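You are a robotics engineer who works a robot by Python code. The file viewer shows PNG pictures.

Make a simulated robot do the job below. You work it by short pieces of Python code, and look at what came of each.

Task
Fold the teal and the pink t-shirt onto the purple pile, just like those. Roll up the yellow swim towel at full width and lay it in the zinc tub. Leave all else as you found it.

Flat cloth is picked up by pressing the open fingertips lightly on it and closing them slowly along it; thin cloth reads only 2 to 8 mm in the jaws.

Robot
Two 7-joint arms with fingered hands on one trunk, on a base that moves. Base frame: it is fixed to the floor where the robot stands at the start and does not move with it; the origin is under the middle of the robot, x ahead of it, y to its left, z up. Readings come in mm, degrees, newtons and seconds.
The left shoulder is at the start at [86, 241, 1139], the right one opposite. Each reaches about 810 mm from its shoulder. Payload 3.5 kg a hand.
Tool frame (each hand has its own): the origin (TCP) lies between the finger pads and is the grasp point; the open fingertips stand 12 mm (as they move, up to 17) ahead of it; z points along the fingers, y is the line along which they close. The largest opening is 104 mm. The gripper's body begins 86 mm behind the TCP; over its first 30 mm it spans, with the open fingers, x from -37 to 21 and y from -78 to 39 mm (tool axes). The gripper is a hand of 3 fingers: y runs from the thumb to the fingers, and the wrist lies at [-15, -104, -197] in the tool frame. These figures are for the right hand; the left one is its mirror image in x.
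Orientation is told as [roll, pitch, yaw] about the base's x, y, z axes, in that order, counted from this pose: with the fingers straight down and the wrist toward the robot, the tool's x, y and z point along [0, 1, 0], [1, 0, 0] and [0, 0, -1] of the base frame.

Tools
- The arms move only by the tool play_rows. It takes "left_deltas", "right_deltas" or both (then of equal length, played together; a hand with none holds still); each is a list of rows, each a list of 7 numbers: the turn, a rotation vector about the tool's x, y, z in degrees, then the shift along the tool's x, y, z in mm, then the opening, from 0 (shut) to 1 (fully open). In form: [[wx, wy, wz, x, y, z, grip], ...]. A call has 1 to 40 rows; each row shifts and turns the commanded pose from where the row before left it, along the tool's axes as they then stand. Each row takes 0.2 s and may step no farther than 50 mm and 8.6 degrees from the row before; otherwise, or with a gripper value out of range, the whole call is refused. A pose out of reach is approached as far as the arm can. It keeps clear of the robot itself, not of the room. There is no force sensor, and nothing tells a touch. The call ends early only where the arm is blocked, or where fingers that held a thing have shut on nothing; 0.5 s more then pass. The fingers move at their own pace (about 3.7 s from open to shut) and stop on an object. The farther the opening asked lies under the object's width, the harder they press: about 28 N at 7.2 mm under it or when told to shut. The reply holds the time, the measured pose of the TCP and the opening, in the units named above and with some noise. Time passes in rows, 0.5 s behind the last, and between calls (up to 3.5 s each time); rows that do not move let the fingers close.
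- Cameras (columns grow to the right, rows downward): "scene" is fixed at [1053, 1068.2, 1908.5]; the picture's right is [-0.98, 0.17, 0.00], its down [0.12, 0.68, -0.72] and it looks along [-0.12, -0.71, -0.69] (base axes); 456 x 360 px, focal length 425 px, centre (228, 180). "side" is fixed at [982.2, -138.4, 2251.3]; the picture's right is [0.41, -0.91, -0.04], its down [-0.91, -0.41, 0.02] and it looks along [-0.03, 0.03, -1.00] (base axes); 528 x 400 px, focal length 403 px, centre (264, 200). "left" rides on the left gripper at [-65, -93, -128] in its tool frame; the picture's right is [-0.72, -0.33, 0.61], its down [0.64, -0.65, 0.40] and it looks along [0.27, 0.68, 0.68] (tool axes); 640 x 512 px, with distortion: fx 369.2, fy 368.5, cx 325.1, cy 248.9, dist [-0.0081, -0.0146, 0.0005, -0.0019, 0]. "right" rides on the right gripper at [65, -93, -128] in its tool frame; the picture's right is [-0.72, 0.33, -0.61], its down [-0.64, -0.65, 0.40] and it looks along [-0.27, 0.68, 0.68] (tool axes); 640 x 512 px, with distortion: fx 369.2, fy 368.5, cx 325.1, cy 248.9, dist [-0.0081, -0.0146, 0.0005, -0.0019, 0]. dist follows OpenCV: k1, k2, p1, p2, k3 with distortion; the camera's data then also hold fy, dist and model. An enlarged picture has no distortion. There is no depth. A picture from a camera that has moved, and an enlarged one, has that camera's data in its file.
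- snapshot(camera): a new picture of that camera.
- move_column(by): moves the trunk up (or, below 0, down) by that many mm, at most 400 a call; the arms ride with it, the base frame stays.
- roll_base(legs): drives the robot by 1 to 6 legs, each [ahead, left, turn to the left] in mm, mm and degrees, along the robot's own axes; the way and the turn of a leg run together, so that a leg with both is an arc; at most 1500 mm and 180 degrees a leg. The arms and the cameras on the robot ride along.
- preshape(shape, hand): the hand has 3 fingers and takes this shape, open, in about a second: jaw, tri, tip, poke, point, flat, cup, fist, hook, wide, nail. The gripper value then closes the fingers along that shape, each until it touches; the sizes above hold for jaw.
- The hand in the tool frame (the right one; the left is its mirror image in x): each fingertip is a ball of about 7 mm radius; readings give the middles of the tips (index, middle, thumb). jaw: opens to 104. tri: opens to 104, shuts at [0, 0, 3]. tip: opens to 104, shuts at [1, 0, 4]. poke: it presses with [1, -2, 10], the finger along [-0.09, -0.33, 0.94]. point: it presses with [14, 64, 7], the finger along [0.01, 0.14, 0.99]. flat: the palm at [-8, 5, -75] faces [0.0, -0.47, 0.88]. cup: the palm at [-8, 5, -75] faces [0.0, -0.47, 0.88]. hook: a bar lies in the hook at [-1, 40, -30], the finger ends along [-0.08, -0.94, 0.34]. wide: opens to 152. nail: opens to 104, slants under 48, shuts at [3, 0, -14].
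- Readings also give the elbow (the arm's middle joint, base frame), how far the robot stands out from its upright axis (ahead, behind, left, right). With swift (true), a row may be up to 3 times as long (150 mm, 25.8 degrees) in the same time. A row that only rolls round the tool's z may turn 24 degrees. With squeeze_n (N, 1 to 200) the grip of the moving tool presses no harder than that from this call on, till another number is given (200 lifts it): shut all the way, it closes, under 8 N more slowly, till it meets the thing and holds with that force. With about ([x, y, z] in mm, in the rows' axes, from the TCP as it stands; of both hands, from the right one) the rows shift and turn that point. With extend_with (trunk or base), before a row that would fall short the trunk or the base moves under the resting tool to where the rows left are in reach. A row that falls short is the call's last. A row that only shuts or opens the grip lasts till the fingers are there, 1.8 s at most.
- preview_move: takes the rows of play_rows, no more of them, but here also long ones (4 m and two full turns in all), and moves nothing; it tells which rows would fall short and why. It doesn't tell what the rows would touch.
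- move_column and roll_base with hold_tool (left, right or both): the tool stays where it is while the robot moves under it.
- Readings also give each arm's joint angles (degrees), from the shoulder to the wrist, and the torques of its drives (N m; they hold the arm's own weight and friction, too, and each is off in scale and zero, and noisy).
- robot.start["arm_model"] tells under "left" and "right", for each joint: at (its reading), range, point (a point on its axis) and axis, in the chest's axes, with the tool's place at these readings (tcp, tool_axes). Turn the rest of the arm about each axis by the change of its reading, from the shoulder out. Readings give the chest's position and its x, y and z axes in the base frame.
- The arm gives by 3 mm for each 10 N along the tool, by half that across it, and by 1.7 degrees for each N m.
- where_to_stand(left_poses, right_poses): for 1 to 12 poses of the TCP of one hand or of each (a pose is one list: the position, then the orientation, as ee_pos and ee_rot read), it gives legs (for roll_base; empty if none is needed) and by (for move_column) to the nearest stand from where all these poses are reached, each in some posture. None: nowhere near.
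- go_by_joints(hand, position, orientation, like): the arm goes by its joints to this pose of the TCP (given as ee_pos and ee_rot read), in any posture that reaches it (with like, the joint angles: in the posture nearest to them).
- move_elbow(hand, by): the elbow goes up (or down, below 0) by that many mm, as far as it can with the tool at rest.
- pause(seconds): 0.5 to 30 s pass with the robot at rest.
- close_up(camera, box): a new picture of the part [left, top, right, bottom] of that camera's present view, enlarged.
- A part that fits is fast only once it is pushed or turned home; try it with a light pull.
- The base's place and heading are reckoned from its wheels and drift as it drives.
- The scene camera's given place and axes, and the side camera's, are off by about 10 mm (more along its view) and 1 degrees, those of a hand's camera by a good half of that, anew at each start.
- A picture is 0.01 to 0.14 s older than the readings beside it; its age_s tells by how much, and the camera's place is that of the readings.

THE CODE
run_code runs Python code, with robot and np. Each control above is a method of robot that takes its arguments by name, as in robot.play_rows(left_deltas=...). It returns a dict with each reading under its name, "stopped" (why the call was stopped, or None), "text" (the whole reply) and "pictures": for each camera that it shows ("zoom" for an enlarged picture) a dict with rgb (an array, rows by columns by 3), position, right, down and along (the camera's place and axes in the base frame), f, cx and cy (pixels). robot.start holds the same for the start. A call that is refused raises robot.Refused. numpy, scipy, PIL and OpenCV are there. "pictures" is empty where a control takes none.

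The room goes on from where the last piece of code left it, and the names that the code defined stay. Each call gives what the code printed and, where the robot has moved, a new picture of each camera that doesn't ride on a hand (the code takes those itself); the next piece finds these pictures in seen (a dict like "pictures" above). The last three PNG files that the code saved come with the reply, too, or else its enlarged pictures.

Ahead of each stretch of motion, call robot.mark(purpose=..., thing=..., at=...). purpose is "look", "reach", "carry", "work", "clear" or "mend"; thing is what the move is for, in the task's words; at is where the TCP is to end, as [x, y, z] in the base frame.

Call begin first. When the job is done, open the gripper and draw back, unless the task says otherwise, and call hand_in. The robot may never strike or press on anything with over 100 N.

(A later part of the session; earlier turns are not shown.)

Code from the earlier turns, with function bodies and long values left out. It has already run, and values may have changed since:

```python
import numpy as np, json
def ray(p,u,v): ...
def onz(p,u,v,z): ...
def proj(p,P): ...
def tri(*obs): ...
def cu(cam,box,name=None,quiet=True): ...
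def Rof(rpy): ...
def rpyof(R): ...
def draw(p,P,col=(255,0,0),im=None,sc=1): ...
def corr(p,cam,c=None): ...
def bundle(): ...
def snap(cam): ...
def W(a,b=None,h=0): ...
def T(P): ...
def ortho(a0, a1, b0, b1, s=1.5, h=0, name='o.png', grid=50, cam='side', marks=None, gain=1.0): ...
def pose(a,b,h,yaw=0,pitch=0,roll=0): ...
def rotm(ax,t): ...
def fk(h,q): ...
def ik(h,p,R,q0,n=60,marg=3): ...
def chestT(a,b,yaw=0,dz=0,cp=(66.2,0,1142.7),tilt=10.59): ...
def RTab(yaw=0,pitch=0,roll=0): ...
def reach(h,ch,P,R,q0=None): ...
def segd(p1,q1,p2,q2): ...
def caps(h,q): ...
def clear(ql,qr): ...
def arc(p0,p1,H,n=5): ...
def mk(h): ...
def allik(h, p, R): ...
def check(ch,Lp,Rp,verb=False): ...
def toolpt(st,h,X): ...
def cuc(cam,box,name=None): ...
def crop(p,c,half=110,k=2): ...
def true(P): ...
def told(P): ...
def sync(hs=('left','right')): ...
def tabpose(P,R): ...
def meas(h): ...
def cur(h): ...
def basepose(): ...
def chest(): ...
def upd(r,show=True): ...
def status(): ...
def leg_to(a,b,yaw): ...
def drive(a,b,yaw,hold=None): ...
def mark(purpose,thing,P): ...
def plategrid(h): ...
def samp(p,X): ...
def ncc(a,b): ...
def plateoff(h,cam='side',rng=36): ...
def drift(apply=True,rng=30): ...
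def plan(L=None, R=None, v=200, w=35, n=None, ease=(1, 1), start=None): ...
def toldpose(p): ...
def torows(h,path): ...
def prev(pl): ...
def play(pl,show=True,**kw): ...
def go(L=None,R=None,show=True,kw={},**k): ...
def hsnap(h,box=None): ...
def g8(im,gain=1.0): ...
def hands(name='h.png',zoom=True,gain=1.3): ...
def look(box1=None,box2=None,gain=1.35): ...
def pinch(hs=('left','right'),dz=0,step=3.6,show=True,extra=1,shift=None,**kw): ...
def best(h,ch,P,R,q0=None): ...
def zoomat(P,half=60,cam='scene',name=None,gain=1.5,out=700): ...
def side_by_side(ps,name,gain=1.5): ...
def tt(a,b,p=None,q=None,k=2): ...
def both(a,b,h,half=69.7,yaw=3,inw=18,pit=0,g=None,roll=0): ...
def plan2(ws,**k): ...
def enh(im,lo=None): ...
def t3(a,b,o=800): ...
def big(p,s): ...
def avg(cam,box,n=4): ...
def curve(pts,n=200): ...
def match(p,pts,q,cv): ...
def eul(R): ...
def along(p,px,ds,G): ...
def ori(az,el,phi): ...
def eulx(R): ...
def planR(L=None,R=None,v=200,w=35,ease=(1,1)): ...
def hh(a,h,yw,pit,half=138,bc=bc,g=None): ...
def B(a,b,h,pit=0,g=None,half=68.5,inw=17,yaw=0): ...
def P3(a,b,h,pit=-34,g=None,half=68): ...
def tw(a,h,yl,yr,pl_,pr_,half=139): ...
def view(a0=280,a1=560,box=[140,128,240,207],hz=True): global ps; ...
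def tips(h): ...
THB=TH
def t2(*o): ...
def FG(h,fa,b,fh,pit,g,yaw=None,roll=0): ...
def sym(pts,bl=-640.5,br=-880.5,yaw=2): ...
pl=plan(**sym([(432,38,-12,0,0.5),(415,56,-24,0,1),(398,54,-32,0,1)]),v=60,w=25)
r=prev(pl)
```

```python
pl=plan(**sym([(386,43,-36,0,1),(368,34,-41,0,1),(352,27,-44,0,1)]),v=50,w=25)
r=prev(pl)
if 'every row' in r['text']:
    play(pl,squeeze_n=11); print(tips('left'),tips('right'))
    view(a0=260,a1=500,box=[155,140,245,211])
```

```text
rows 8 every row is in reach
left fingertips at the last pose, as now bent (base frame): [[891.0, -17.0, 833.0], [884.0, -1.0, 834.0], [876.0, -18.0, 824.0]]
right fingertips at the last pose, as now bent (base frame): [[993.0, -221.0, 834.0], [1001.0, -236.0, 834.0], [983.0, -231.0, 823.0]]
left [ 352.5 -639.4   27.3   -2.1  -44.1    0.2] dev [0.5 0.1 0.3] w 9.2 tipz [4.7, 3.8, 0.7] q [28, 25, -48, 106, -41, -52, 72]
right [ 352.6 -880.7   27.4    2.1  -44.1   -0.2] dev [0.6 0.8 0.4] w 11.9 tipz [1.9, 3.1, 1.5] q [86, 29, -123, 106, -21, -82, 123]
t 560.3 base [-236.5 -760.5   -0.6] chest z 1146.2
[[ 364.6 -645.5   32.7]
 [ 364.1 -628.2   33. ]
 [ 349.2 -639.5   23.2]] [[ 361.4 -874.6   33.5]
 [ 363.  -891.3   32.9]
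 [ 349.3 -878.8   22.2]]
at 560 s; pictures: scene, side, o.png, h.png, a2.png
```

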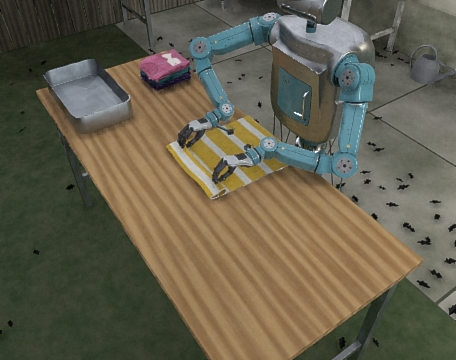

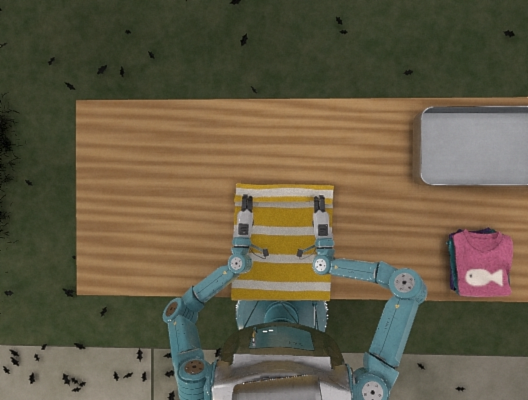

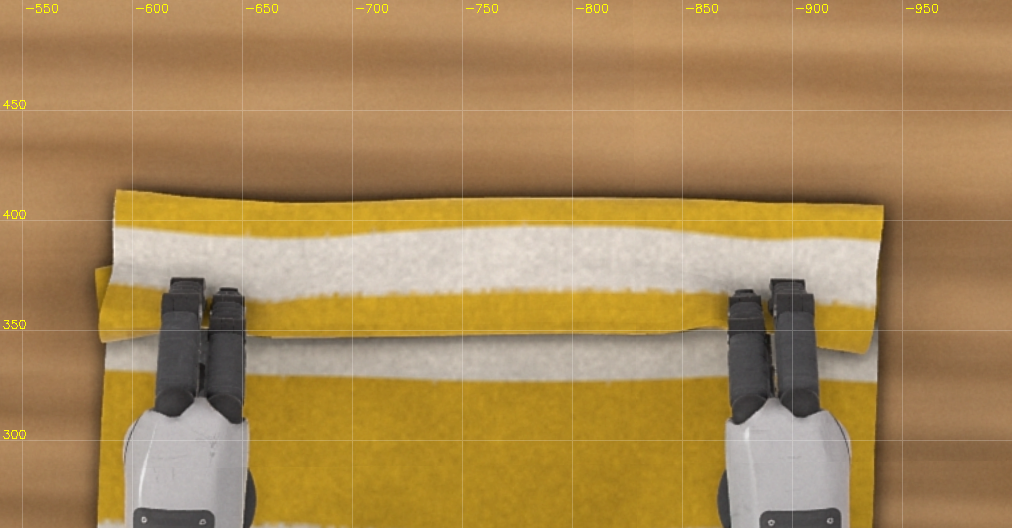

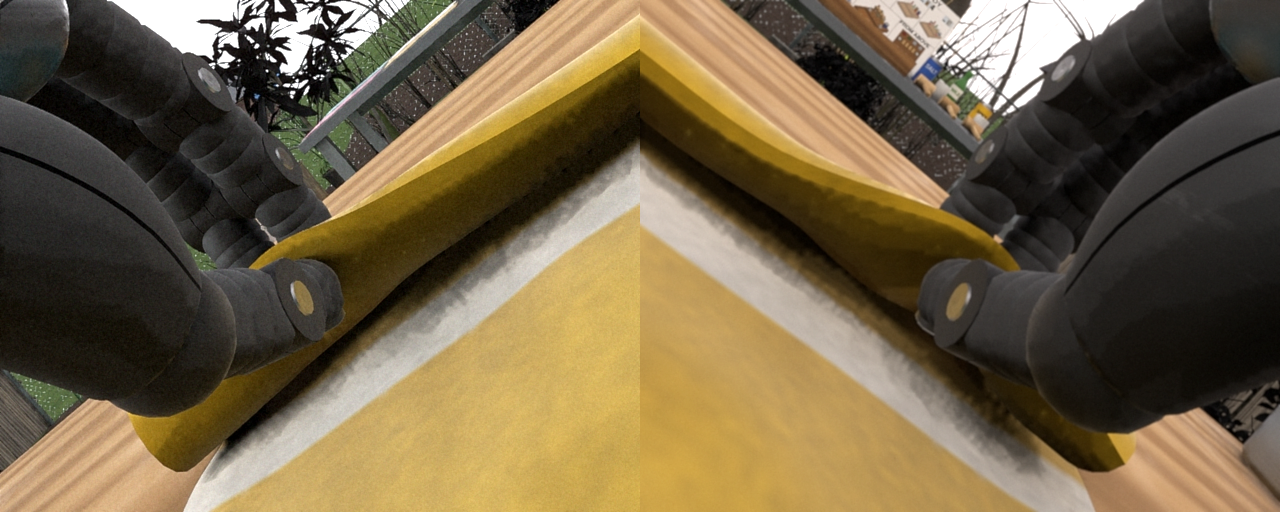

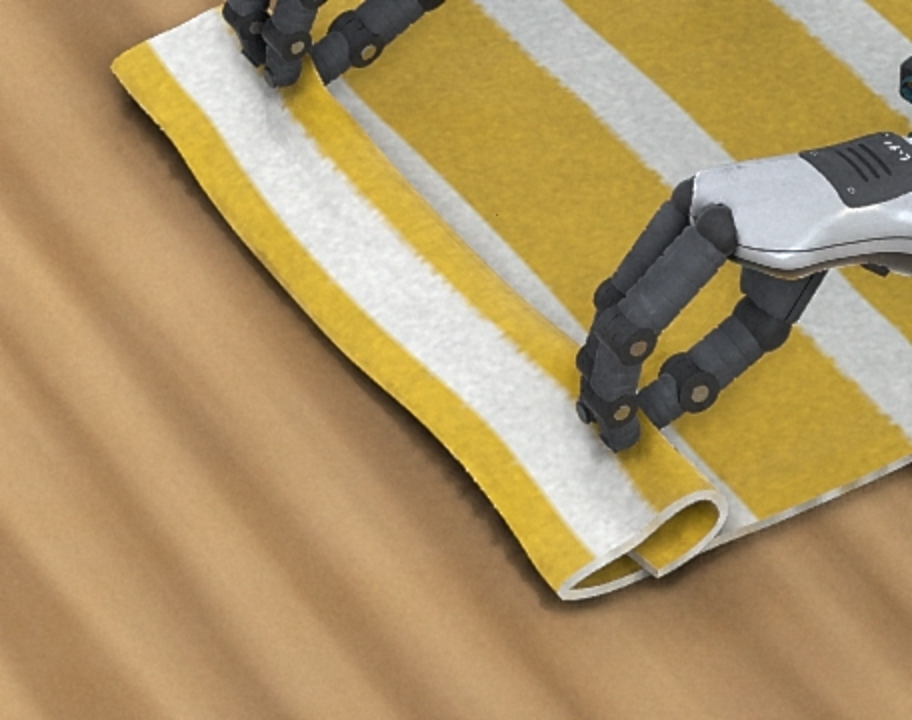

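```python
pl=plan(**sym([(370,28,-44,0,1),(392,27,-43,0,1)]),v=45,w=25)
r=prev(pl)
if 'every row' in r['text']:
    play(pl,squeeze_n=11); print(tips('left'),tips('right'))
    view(a0=260,a1=500,box=[150,140,240,211])
```

```text
rows 7 every row is in reach
left fingertips at the last pose, as now bent (base frame): [[927.0, 1.0, 834.0], [920.0, 17.0, 834.0], [912.0, 0.0, 825.0]]
right fingertips at the last pose, as now bent (base frame): [[1029.0, -203.0, 834.0], [1037.0, -218.0, 834.0], [1019.0, -214.0, 824.0]]
left [ 392.9 -639.2   28.5   -1.8  -43.4   -0.1] dev [0.9 0.3 1.5] w 9.2 tipz [4.7, 3.8, 0.7] q [34, 23, -47, 98, -37, -49, 71]
right [ 392.2 -880.6   27.9    1.9  -42.9   -0. ] dev [0.2 0.9 0.9] w 11.9 tipz [1.9, 3.1, 1.5] q [88, 27, -122, 98, -18, -74, 123]
t 562.3 base [-236.5 -760.5   -0.6] chest z 1145.2
[[ 405.1 -645.2   33.7]
 [ 404.6 -628.    34. ]
 [ 389.6 -639.3   24.4]] [[ 401.2 -874.5   33.9]
 [ 402.7 -891.1   33.1]
 [ 388.8 -878.6   22.8]]
at 562 s; pictures: scene, side, o.png, h.png, a2.png
```

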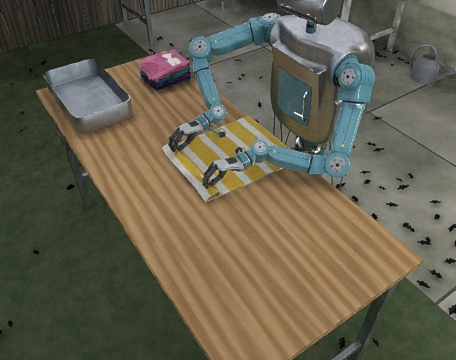

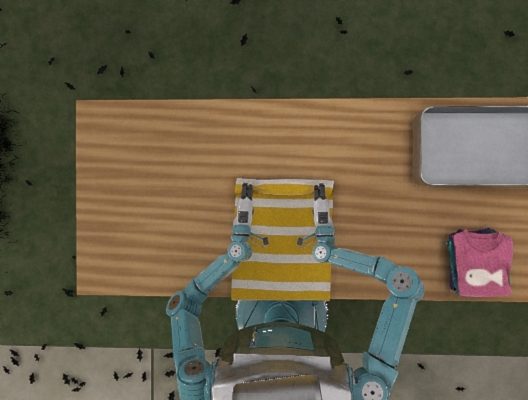

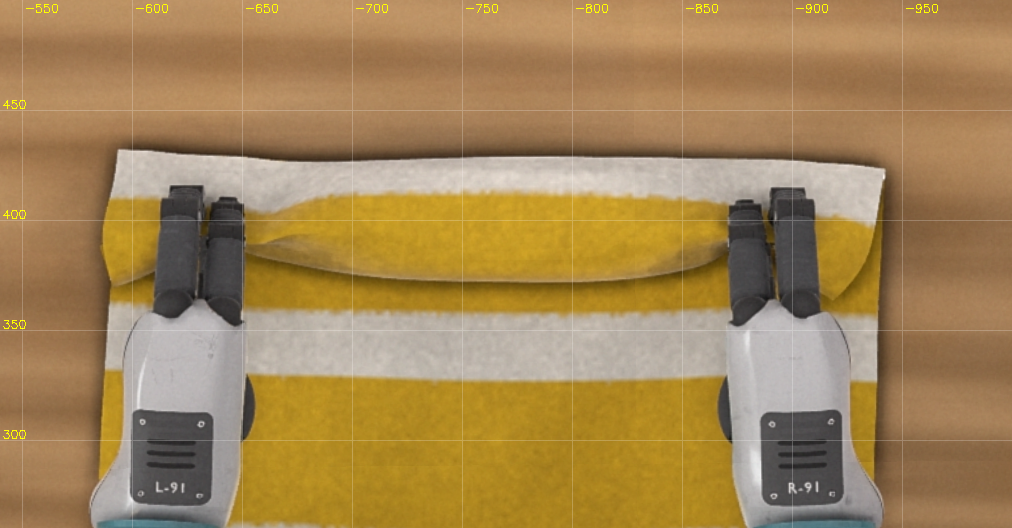

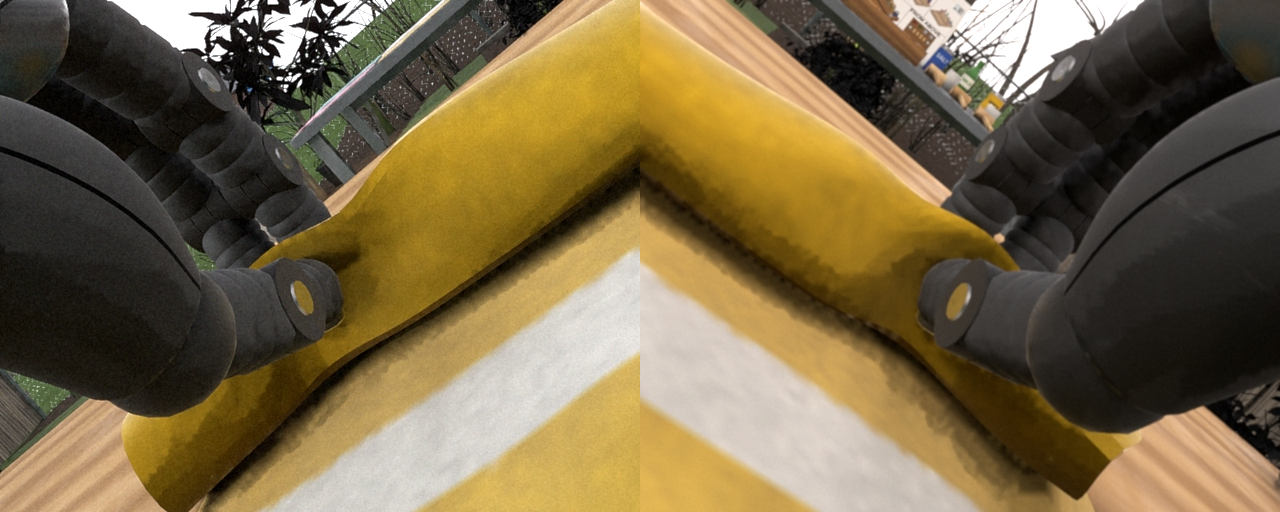

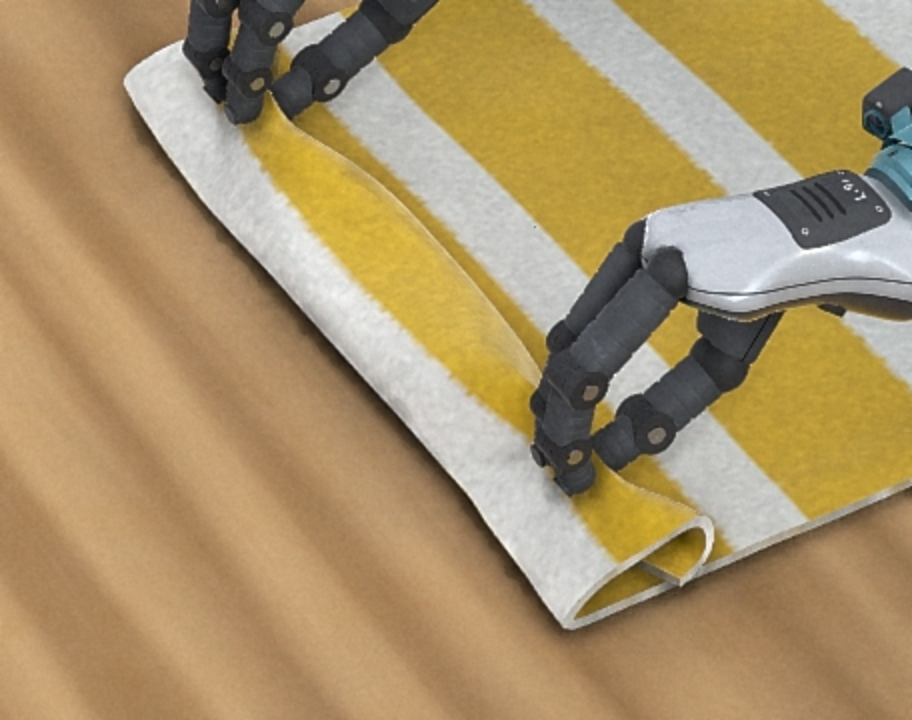

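```python
def symT(pts,f=None,bl=-640.5,br=-880.5,yaw=2):
    # pts: (kind,a,h,pitch,grip): kind T thumb tip, F finger tips, C tcp
    out={'L':[],'R':[]}
    for k,a,h,pit,g in pts:
        for key,hand,b,y in (('L','left',bl,-yaw),('R','right',br,yaw)):
            aa=a[0 if key=='L' else 1] if isinstance(a,tuple) else a
            if k=='C': w=[aa,b,h,y,pit,0,g]
            else:
                w=(THB if k=='T' else FG)(hand,aa,b,h,pit,g,yaw=y); w[1]=b
            out[key].append(w)
    return out
pl=plan(**symT([('C',370,29,-44,0),('C',350,25,-44,0),('F',359,28,-30,0.16),('F',362,29,-14,0.3),('F',385,44,2,0.32),('T',376,40,11,0.34)]),v=70,w=30)
r=prev(pl)
if 'every row' in r['text']:
    mark('work','yellow swim towel',[398,-761,16])
    play(pl,squeeze_n=11); print(tips('left'),tips('right'))
    view(a0=260,a1=500,box=[150,140,240,211])
```

```text
rows 17 every row is in reach
left fingertips at the last pose, as now bent (base frame): [[934.0, 4.0, 833.0], [927.0, 19.0, 833.0], [917.0, 2.0, 839.0]]
right fingertips at the last pose, as now bent (base frame): [[1036.0, -199.0, 834.0], [1044.0, -214.0, 834.0], [1023.0, -211.0, 839.0]]
left [ 400.1 -640.6   39.1   -2.1   10.8   -0.3] dev [ 0.4 -0.1  1.5] w 35.1 tipz [3.9, 3.3, 3.3] q [64, 11, -41, 71, 27, -86, 32]
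right [ 400.6 -879.4   37.9    2.2   10.7    0.1] dev [0.9 1.1 0.3] w 33.6 tipz [3.8, 3.9, 3.2] q [103, 19, -114, 70, 77, -53, 57]
t 566.3 base [-236.5 -760.5   -0.6] chest z 1147.1
[[ 422.9 -647.9   30.8]
 [ 424.2 -630.5   31.2]
 [ 374.8 -639.7   40.6]] [[ 423.1 -871.9   29.7]
 [ 424.8 -889.7   29.4]
 [ 375.4 -880.6   39.4]]
at 566 s; pictures: scene, side, o.png, h.png, a2.png
```

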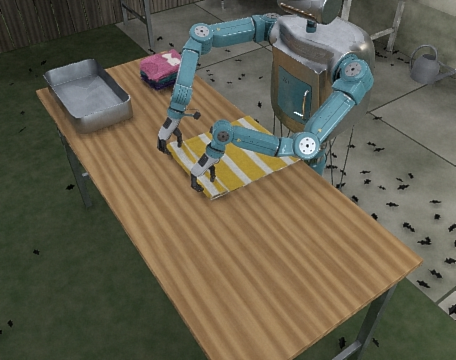

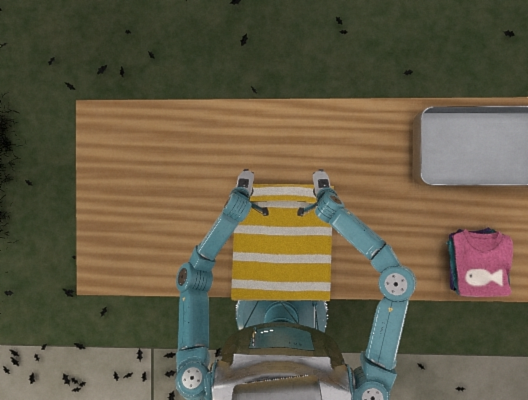

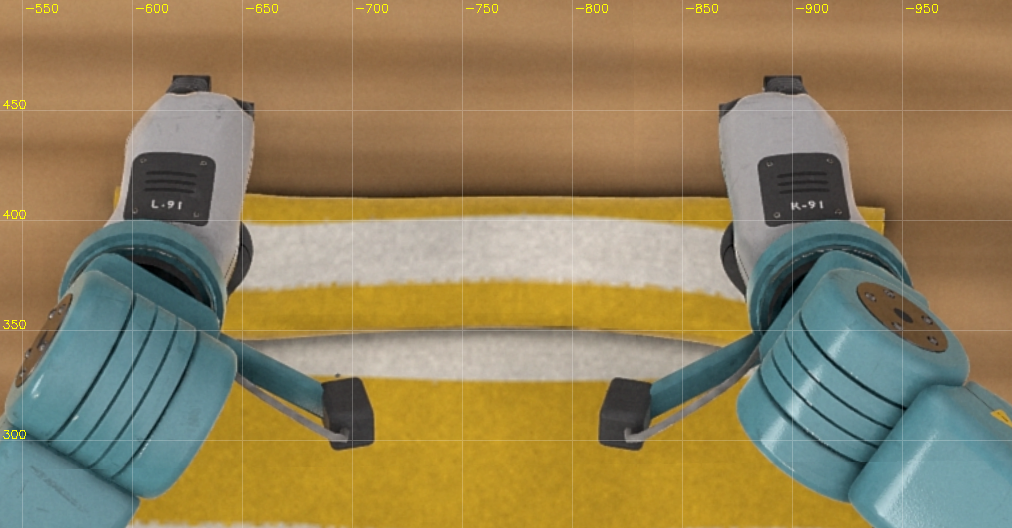

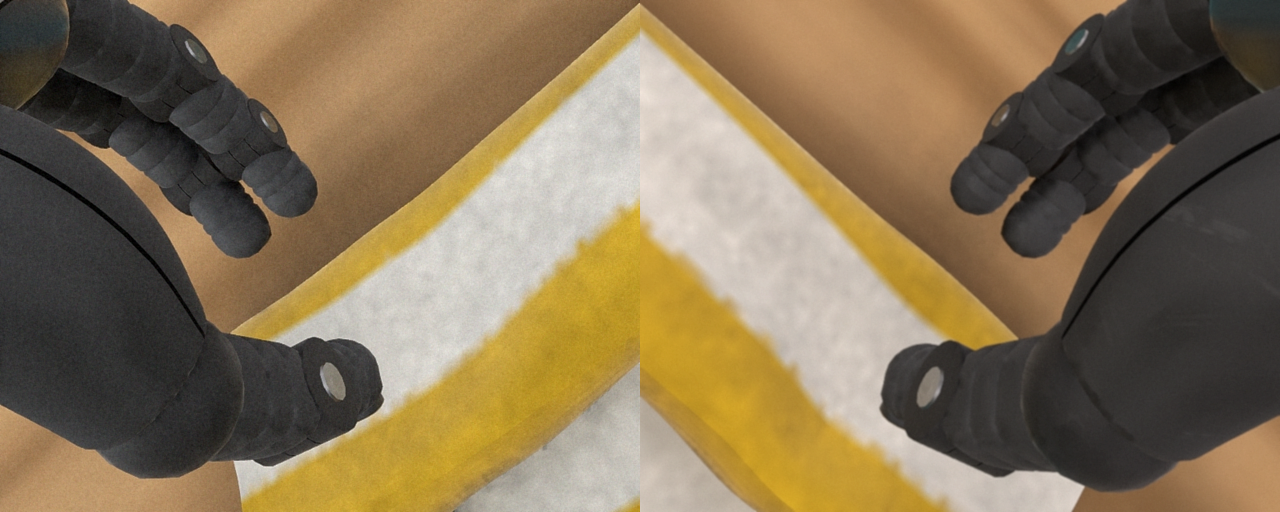

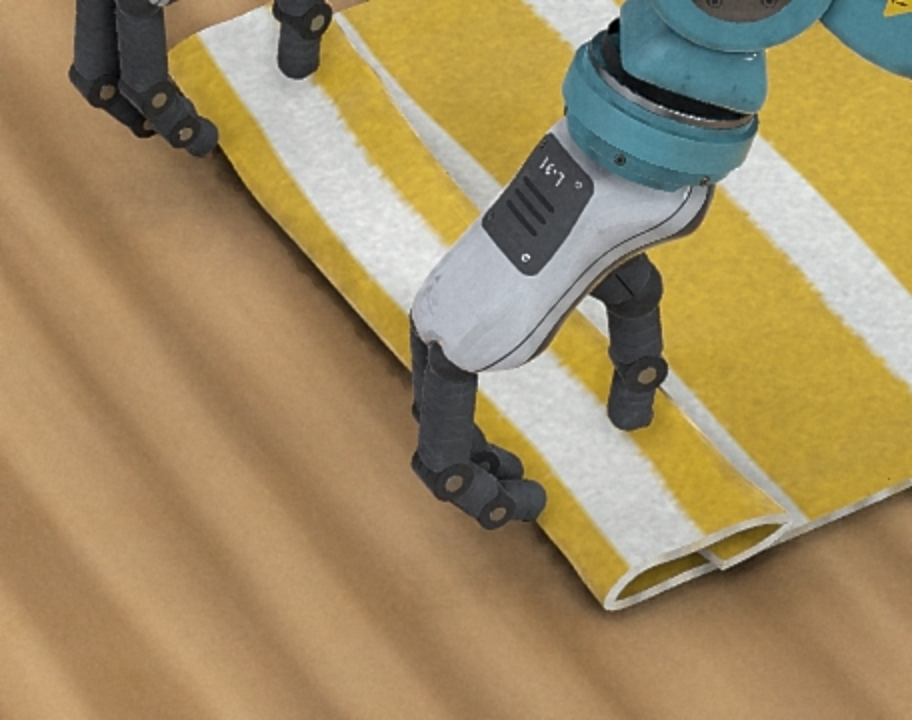

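```python
pl=plan(**symT([('T',(377,376),26,12,0.34),('T',(377,376),17.6,11.5,0.34)]),v=60,w=30)
pl2=None
r=prev(pl)
if 'every row' in r['text']:
    play(pl,squeeze_n=11); print(tips('left'),tips('right'))
    pl=plan(**symT([('T',(377,376),17.0,14,0.19),('T',(379,378),16.8,8,0.09),('T',(382,381),16.8,0,0.0)]),v=40,w=20,n=11)
    r=prev(pl)
    if 'every row' in r['text']:
        play(pl,squeeze_n=11); print(tips('left'),tips('right'))
    view(a0=260,a1=500,box=[150,140,240,211])
```

```text
rows 4 every row is in reach
left fingertips at the last pose, as now bent (base frame): [[946.0, 9.0, 808.0], [938.0, 25.0, 808.0], [900.0, -5.0, 819.0]]
right fingertips at the last pose, as now bent (base frame): [[1047.0, -193.0, 808.0], [1056.0, -208.0, 808.0], [1008.0, -221.0, 818.0]]
left [ 401.6 -640.5   16.2   -2.    11.2    0. ] dev [ 0.9 -0.   1.2] w 35.3 tipz [3.9, 3.3, 3.3] q [63, 10, -42, 68, 26, -83, 31]
right [ 400.1 -880.1   16.2    2.2   11.4    0. ] dev [0.5 0.4 1.2] w 33.9 tipz [3.8, 3.9, 3.2] q [100, 18, -114, 67, 76, -52, 56]
t 567.6 base [-236.5 -760.5   -0.6] chest z 1147.1
[[ 424.3 -647.8    7.7]
 [ 425.6 -630.4    8.1]
 [ 376.3 -639.7   17.8]] [[ 422.5 -872.5    7.8]
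 [ 424.2 -890.4    7.5]
 [ 374.9 -881.3   18. ]]
rows 11 every row is in reach
left fingertips at the last pose, as now bent (base frame): [[935.0, 4.0, 817.0], [927.0, 19.0, 817.0], [888.0, -12.0, 818.0]]
right fingertips at the last pose, as now bent (base frame): [[1036.0, -199.0, 816.0], [1045.0, -213.0, 816.0], [996.0, -228.0, 817.0]]
left [ 387.8 -640.3   20.2   -2.     0.    -0.3] dev [0.8 0.2 1.2] w 13.2 tipz [2.8, 2.1, 0.1] q [55, 16, -42, 86, 18, -80, 38]
right [ 386.3 -879.8   19.5    1.9    0.2    0. ] dev [0.3 0.7 0.5] w 11.8 tipz [2.8, 2.9, 1.1] q [103, 24, -118, 85, 54, -49, 82]
t 570.3 base [-236.5 -760.5   -0.6] chest z 1145.2
[[ 398.3 -646.7   17.4]
 [ 399.6 -629.8   18. ]
 [ 381.8 -640.9   20.1]] [[ 396.6 -872.9   16.7]
 [ 398.8 -890.8   16.6]
 [ 379.2 -878.3   18.4]]
at 570 s; pictures: scene, side, o.png, h.png, a2.png
```

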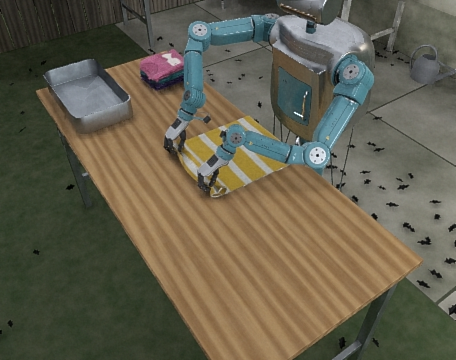

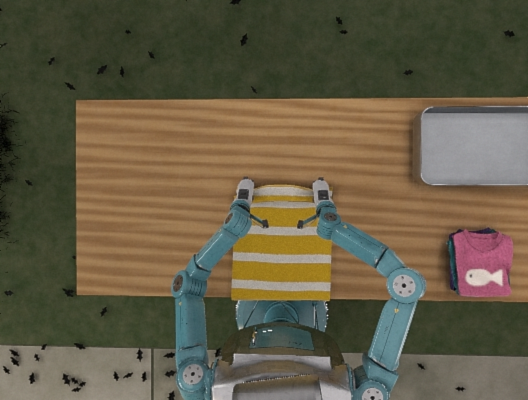

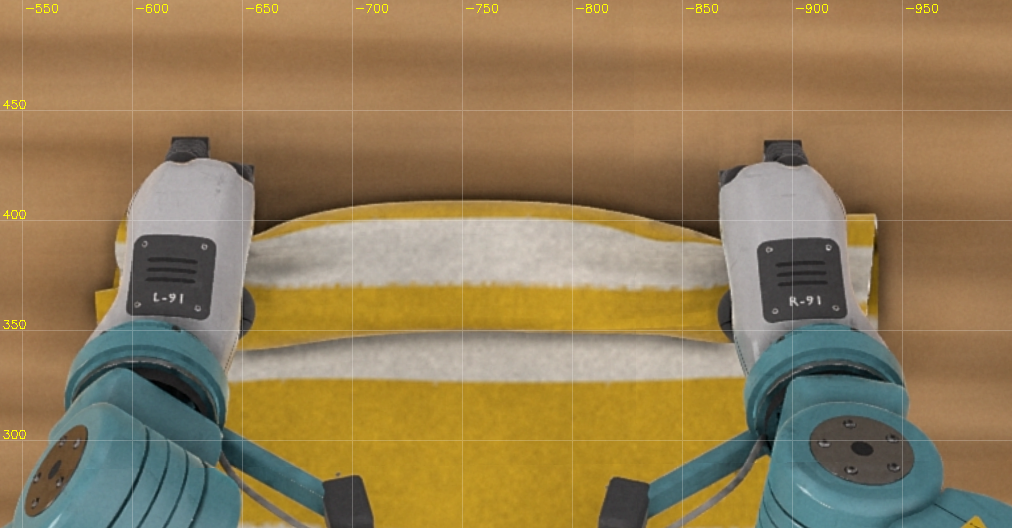

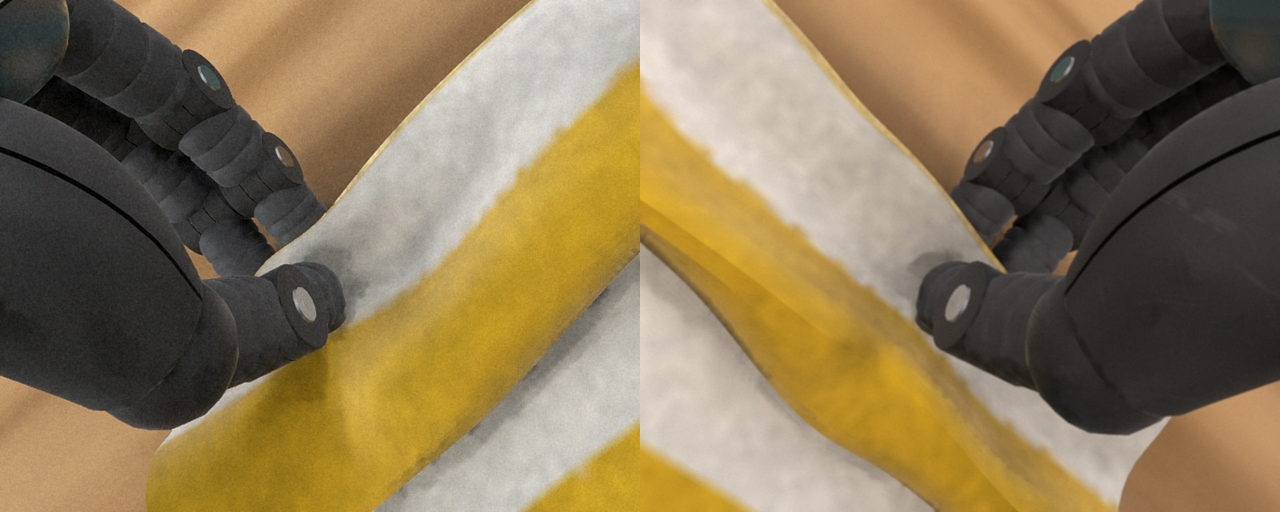

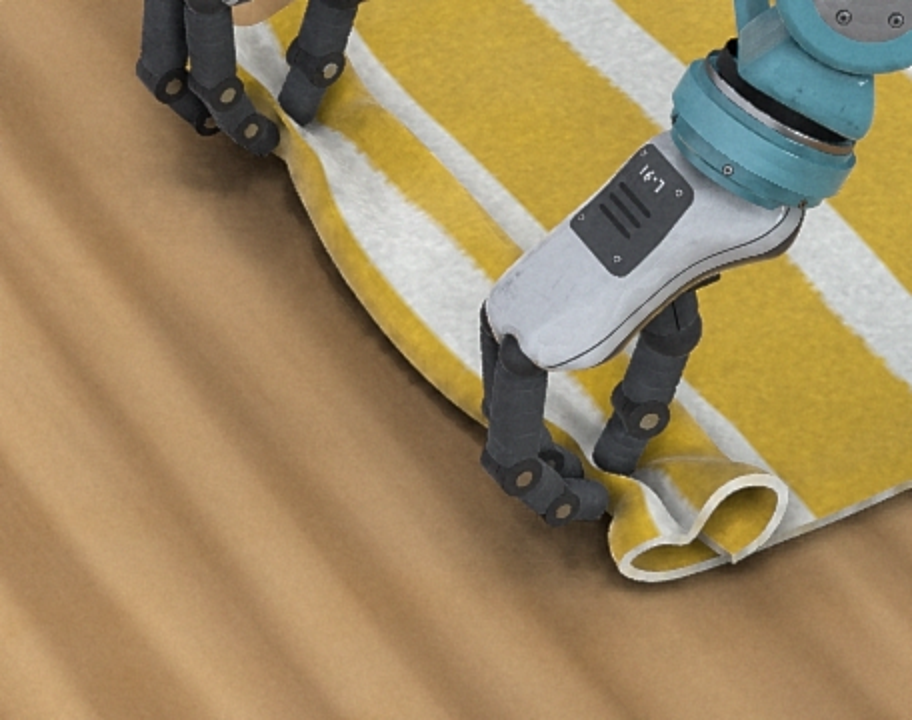

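```python
pl=plan(**symT([('C',408,28,-4,0),('C',442,36,-11,0),('C',434,51,-18,0),('C',408,56,-28,0)]),v=70,w=30)
r=prev(pl)
if 'every row' in r['text']:
    mark('work','yellow swim towel',[352,-761,29])
    play(pl,squeeze_n=11); print(tips('left'),tips('right'))
    view(a0=260,a1=500,box=[150,140,240,211])
```

```text
rows 10 every row is in reach
left fingertips at the last pose, as now bent (base frame): [[942.0, 7.0, 860.0], [934.0, 23.0, 861.0], [925.0, 5.0, 855.0]]
right fingertips at the last pose, as now bent (base frame): [[1044.0, -195.0, 860.0], [1053.0, -209.0, 860.0], [1031.0, -206.0, 853.0]]
left [ 408.4 -640.8   57.2   -2.1  -28.4    0. ] dev [ 0.4 -0.3  1.2] w 5.7 tipz [3.2, 2.4, 0.5] q [44, 21, -44, 99, -8, -62, 51]
right [ 408.3 -879.7   56.3    1.7  -28.     0.2] dev [0.3 0.8 0.3] w 7.6 tipz [4.3, 4.4, 0.9] q [97, 29, -117, 98, 7, -62, 109]
t 572.9 base [-236.5 -760.5   -0.6] chest z 1146.5
[[ 418.4 -646.    59.1]
 [ 417.  -630.7   58.9]
 [ 403.8 -641.3   54.1]] [[ 419.5 -873.4   57.5]
 [ 420.6 -891.3   57.6]
 [ 403.  -878.8   52.5]]
at 573 s; pictures: scene, side, o.png, h.png, a2.png
```

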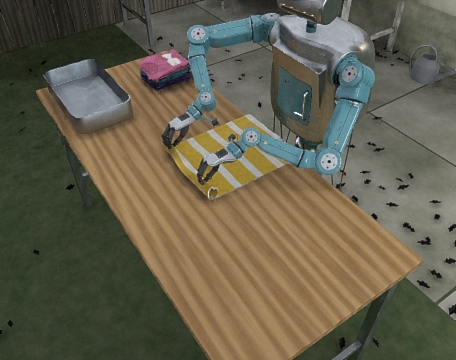

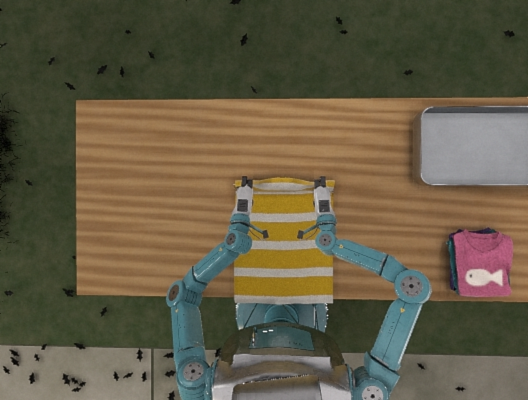

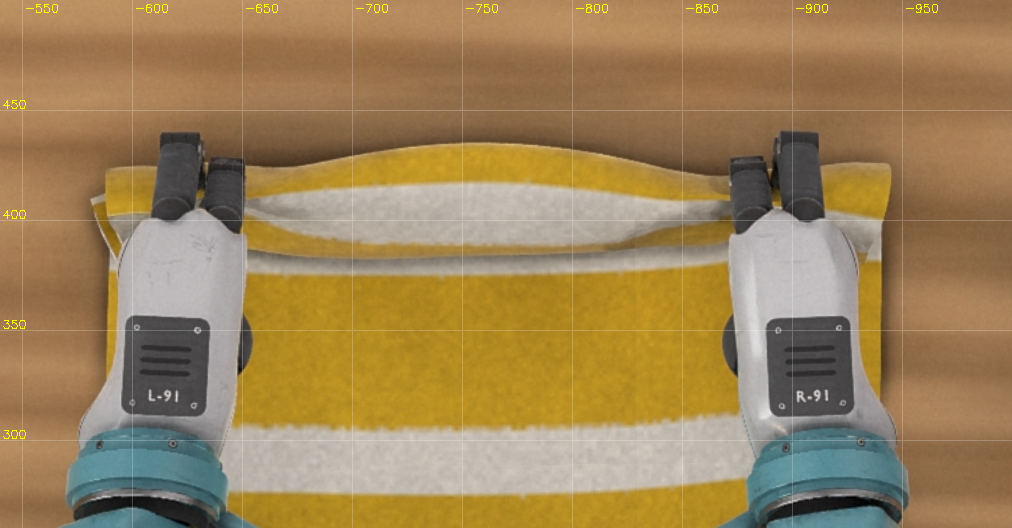

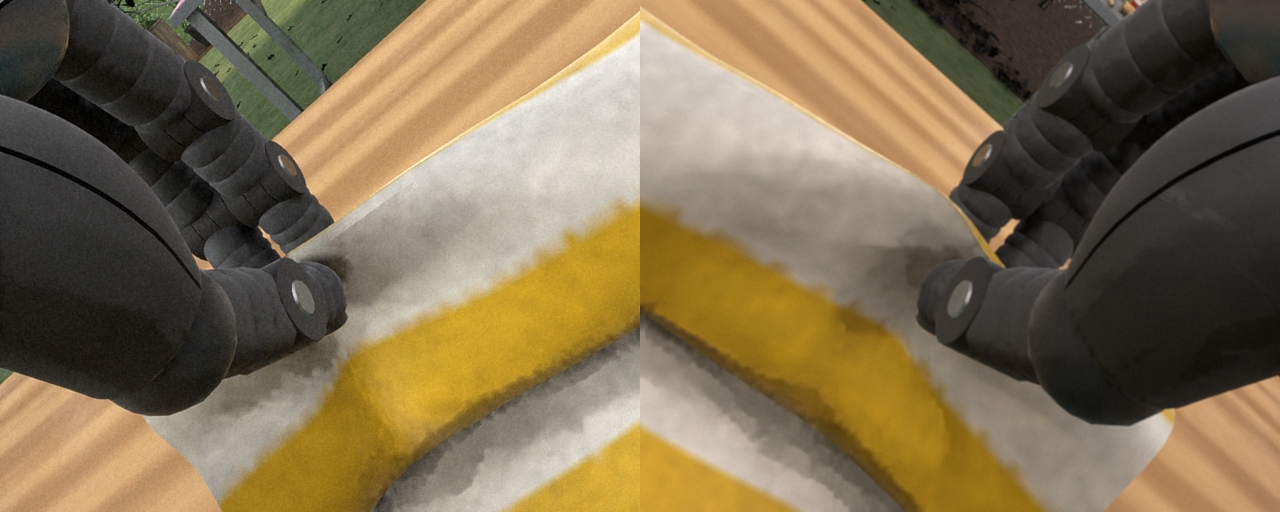

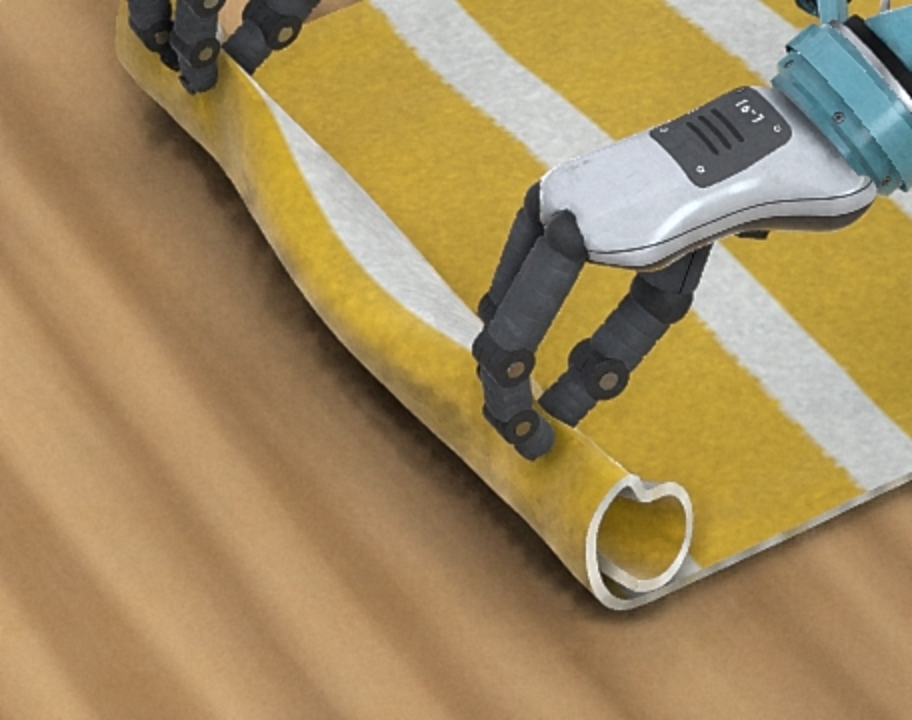

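```python
pl=plan(**symT([('C',394,46,-34,0),('C',372,36,-40,0),('C',348,28,-44,0)]),v=60,w=30)
r=prev(pl)
if 'every row' in r['text']:
    play(pl,squeeze_n=11); print(tips('left'),tips('right'))
    view(a0=260,a1=500,box=[158,145,238,208])
```

```text
rows 8 every row is in reach
left fingertips at the last pose, as now bent (base frame): [[887.0, -19.0, 834.0], [879.0, -5.0, 834.0], [873.0, -21.0, 825.0]]
right fingertips at the last pose, as now bent (base frame): [[990.0, -222.0, 834.0], [999.0, -238.0, 834.0], [980.0, -233.0, 824.0]]
left [ 348.8 -640.6   29.2   -2.1  -43.8   -0. ] dev [ 0.8 -0.1  1.2] w 5.7 tipz [3.2, 2.4, 0.5] q [26, 24, -45, 108, -41, -51, 68]
right [ 348.4 -879.8   28.3    2.   -44.1   -0.3] dev [0.4 0.7 0.3] w 7.7 tipz [4.1, 3.3, 0.9] q [85, 30, -122, 107, -22, -82, 121]
t 574.9 base [-236.5 -760.5   -0.6] chest z 1146.1
[[ 358.  -645.8   33.7]
 [ 356.7 -630.5   33.1]
 [ 345.1 -641.1   25. ]] [[ 359.  -872.1   33.1]
 [ 359.8 -891.8   34.4]
 [ 344.4 -878.9   23.1]]
at 575 s; pictures: scene, side, o.png, h.png, a2.png
```

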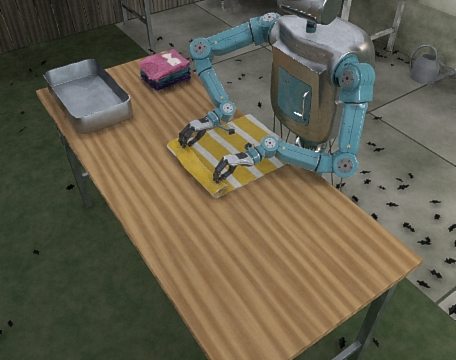

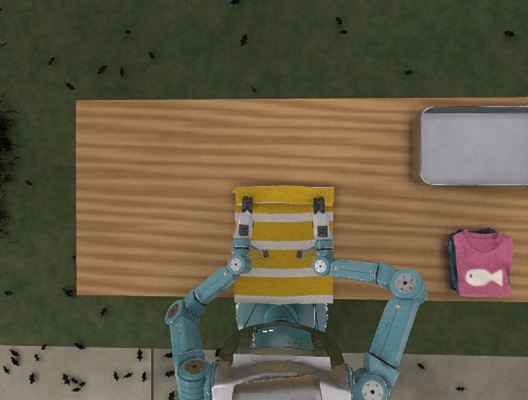

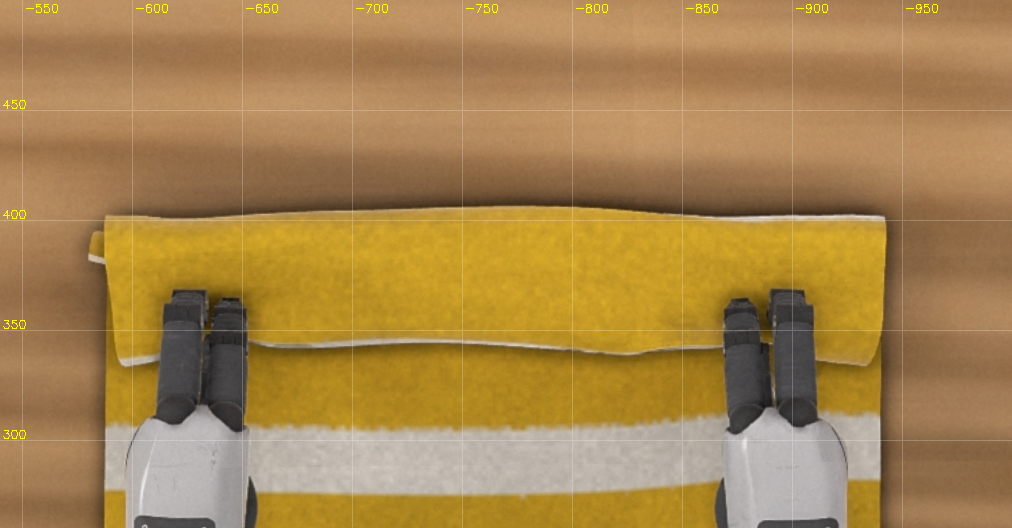

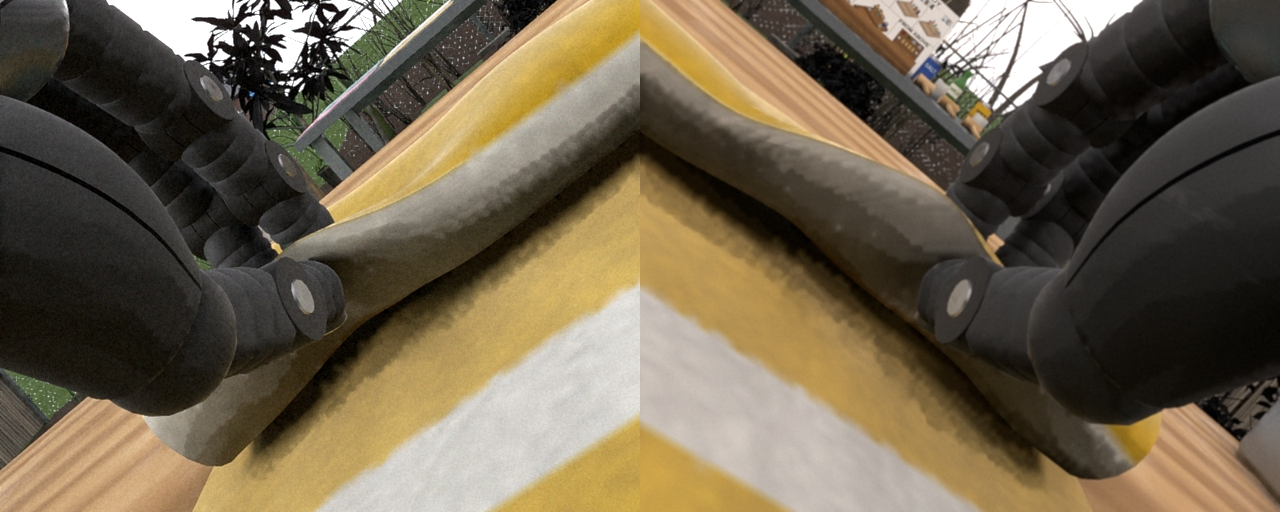

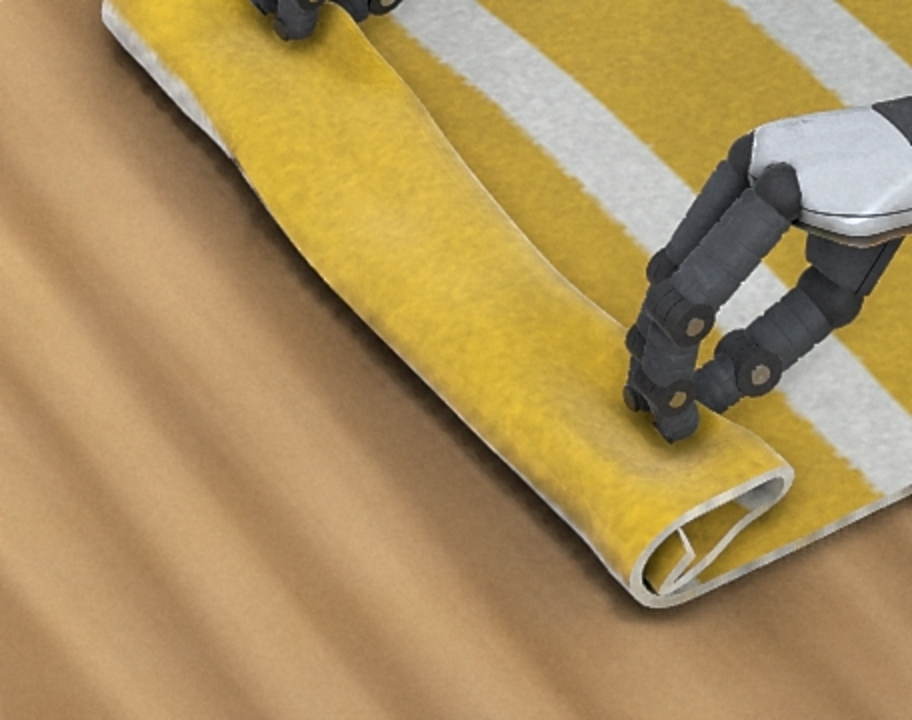

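```python
pl=plan(**symT([('F',356,31,-32,0.15),('F',358,33,-17,0.3),('F',380,50,2,0.34),('T',364,46,14,0.38)]),v=80,w=32)
r=prev(pl)
if 'every row' in r['text']:
    mark('work','yellow swim towel',[390,-761,18])
    play(pl,squeeze_n=11); print(tips('left'),tips('right'))
    view(a0=260,a1=500,box=[158,145,238,208])
```

```text
rows 13 every row is in reach
left fingertips at the last pose, as now bent (base frame): [[923.0, -1.0, 837.0], [916.0, 13.0, 838.0], [908.0, -3.0, 844.0]]
right fingertips at the last pose, as now bent (base frame): [[1026.0, -203.0, 837.0], [1035.0, -219.0, 838.0], [1015.0, -216.0, 844.0]]
left [ 390.6 -640.5   43.    -2.3   13.8   -0.2] dev [ 0.9 -0.   1.1] w 39.1 tipz [4.0, 3.8, 3.0] q [64, 10, -38, 71, 26, -91, 30]
right [ 389.9 -879.2   42.7    2.1   13.9   -0.2] dev [0.2 1.3 0.8] w 40.0 tipz [4.2, 4.3, 2.7] q [102, 19, -111, 70, 79, -57, 55]
t 578.1 base [-236.5 -760.5   -0.6] chest z 1146.5
[[ 415.3 -647.4   32.8]
 [ 416.2 -630.7   32.9]
 [ 363.9 -639.4   46.5]] [[ 414.7 -871.7   32.1]
 [ 416.4 -888.8   31.8]
 [ 363.8 -881.4   46.4]]
at 578 s; pictures: scene, side, o.png, h.png, a2.png
```

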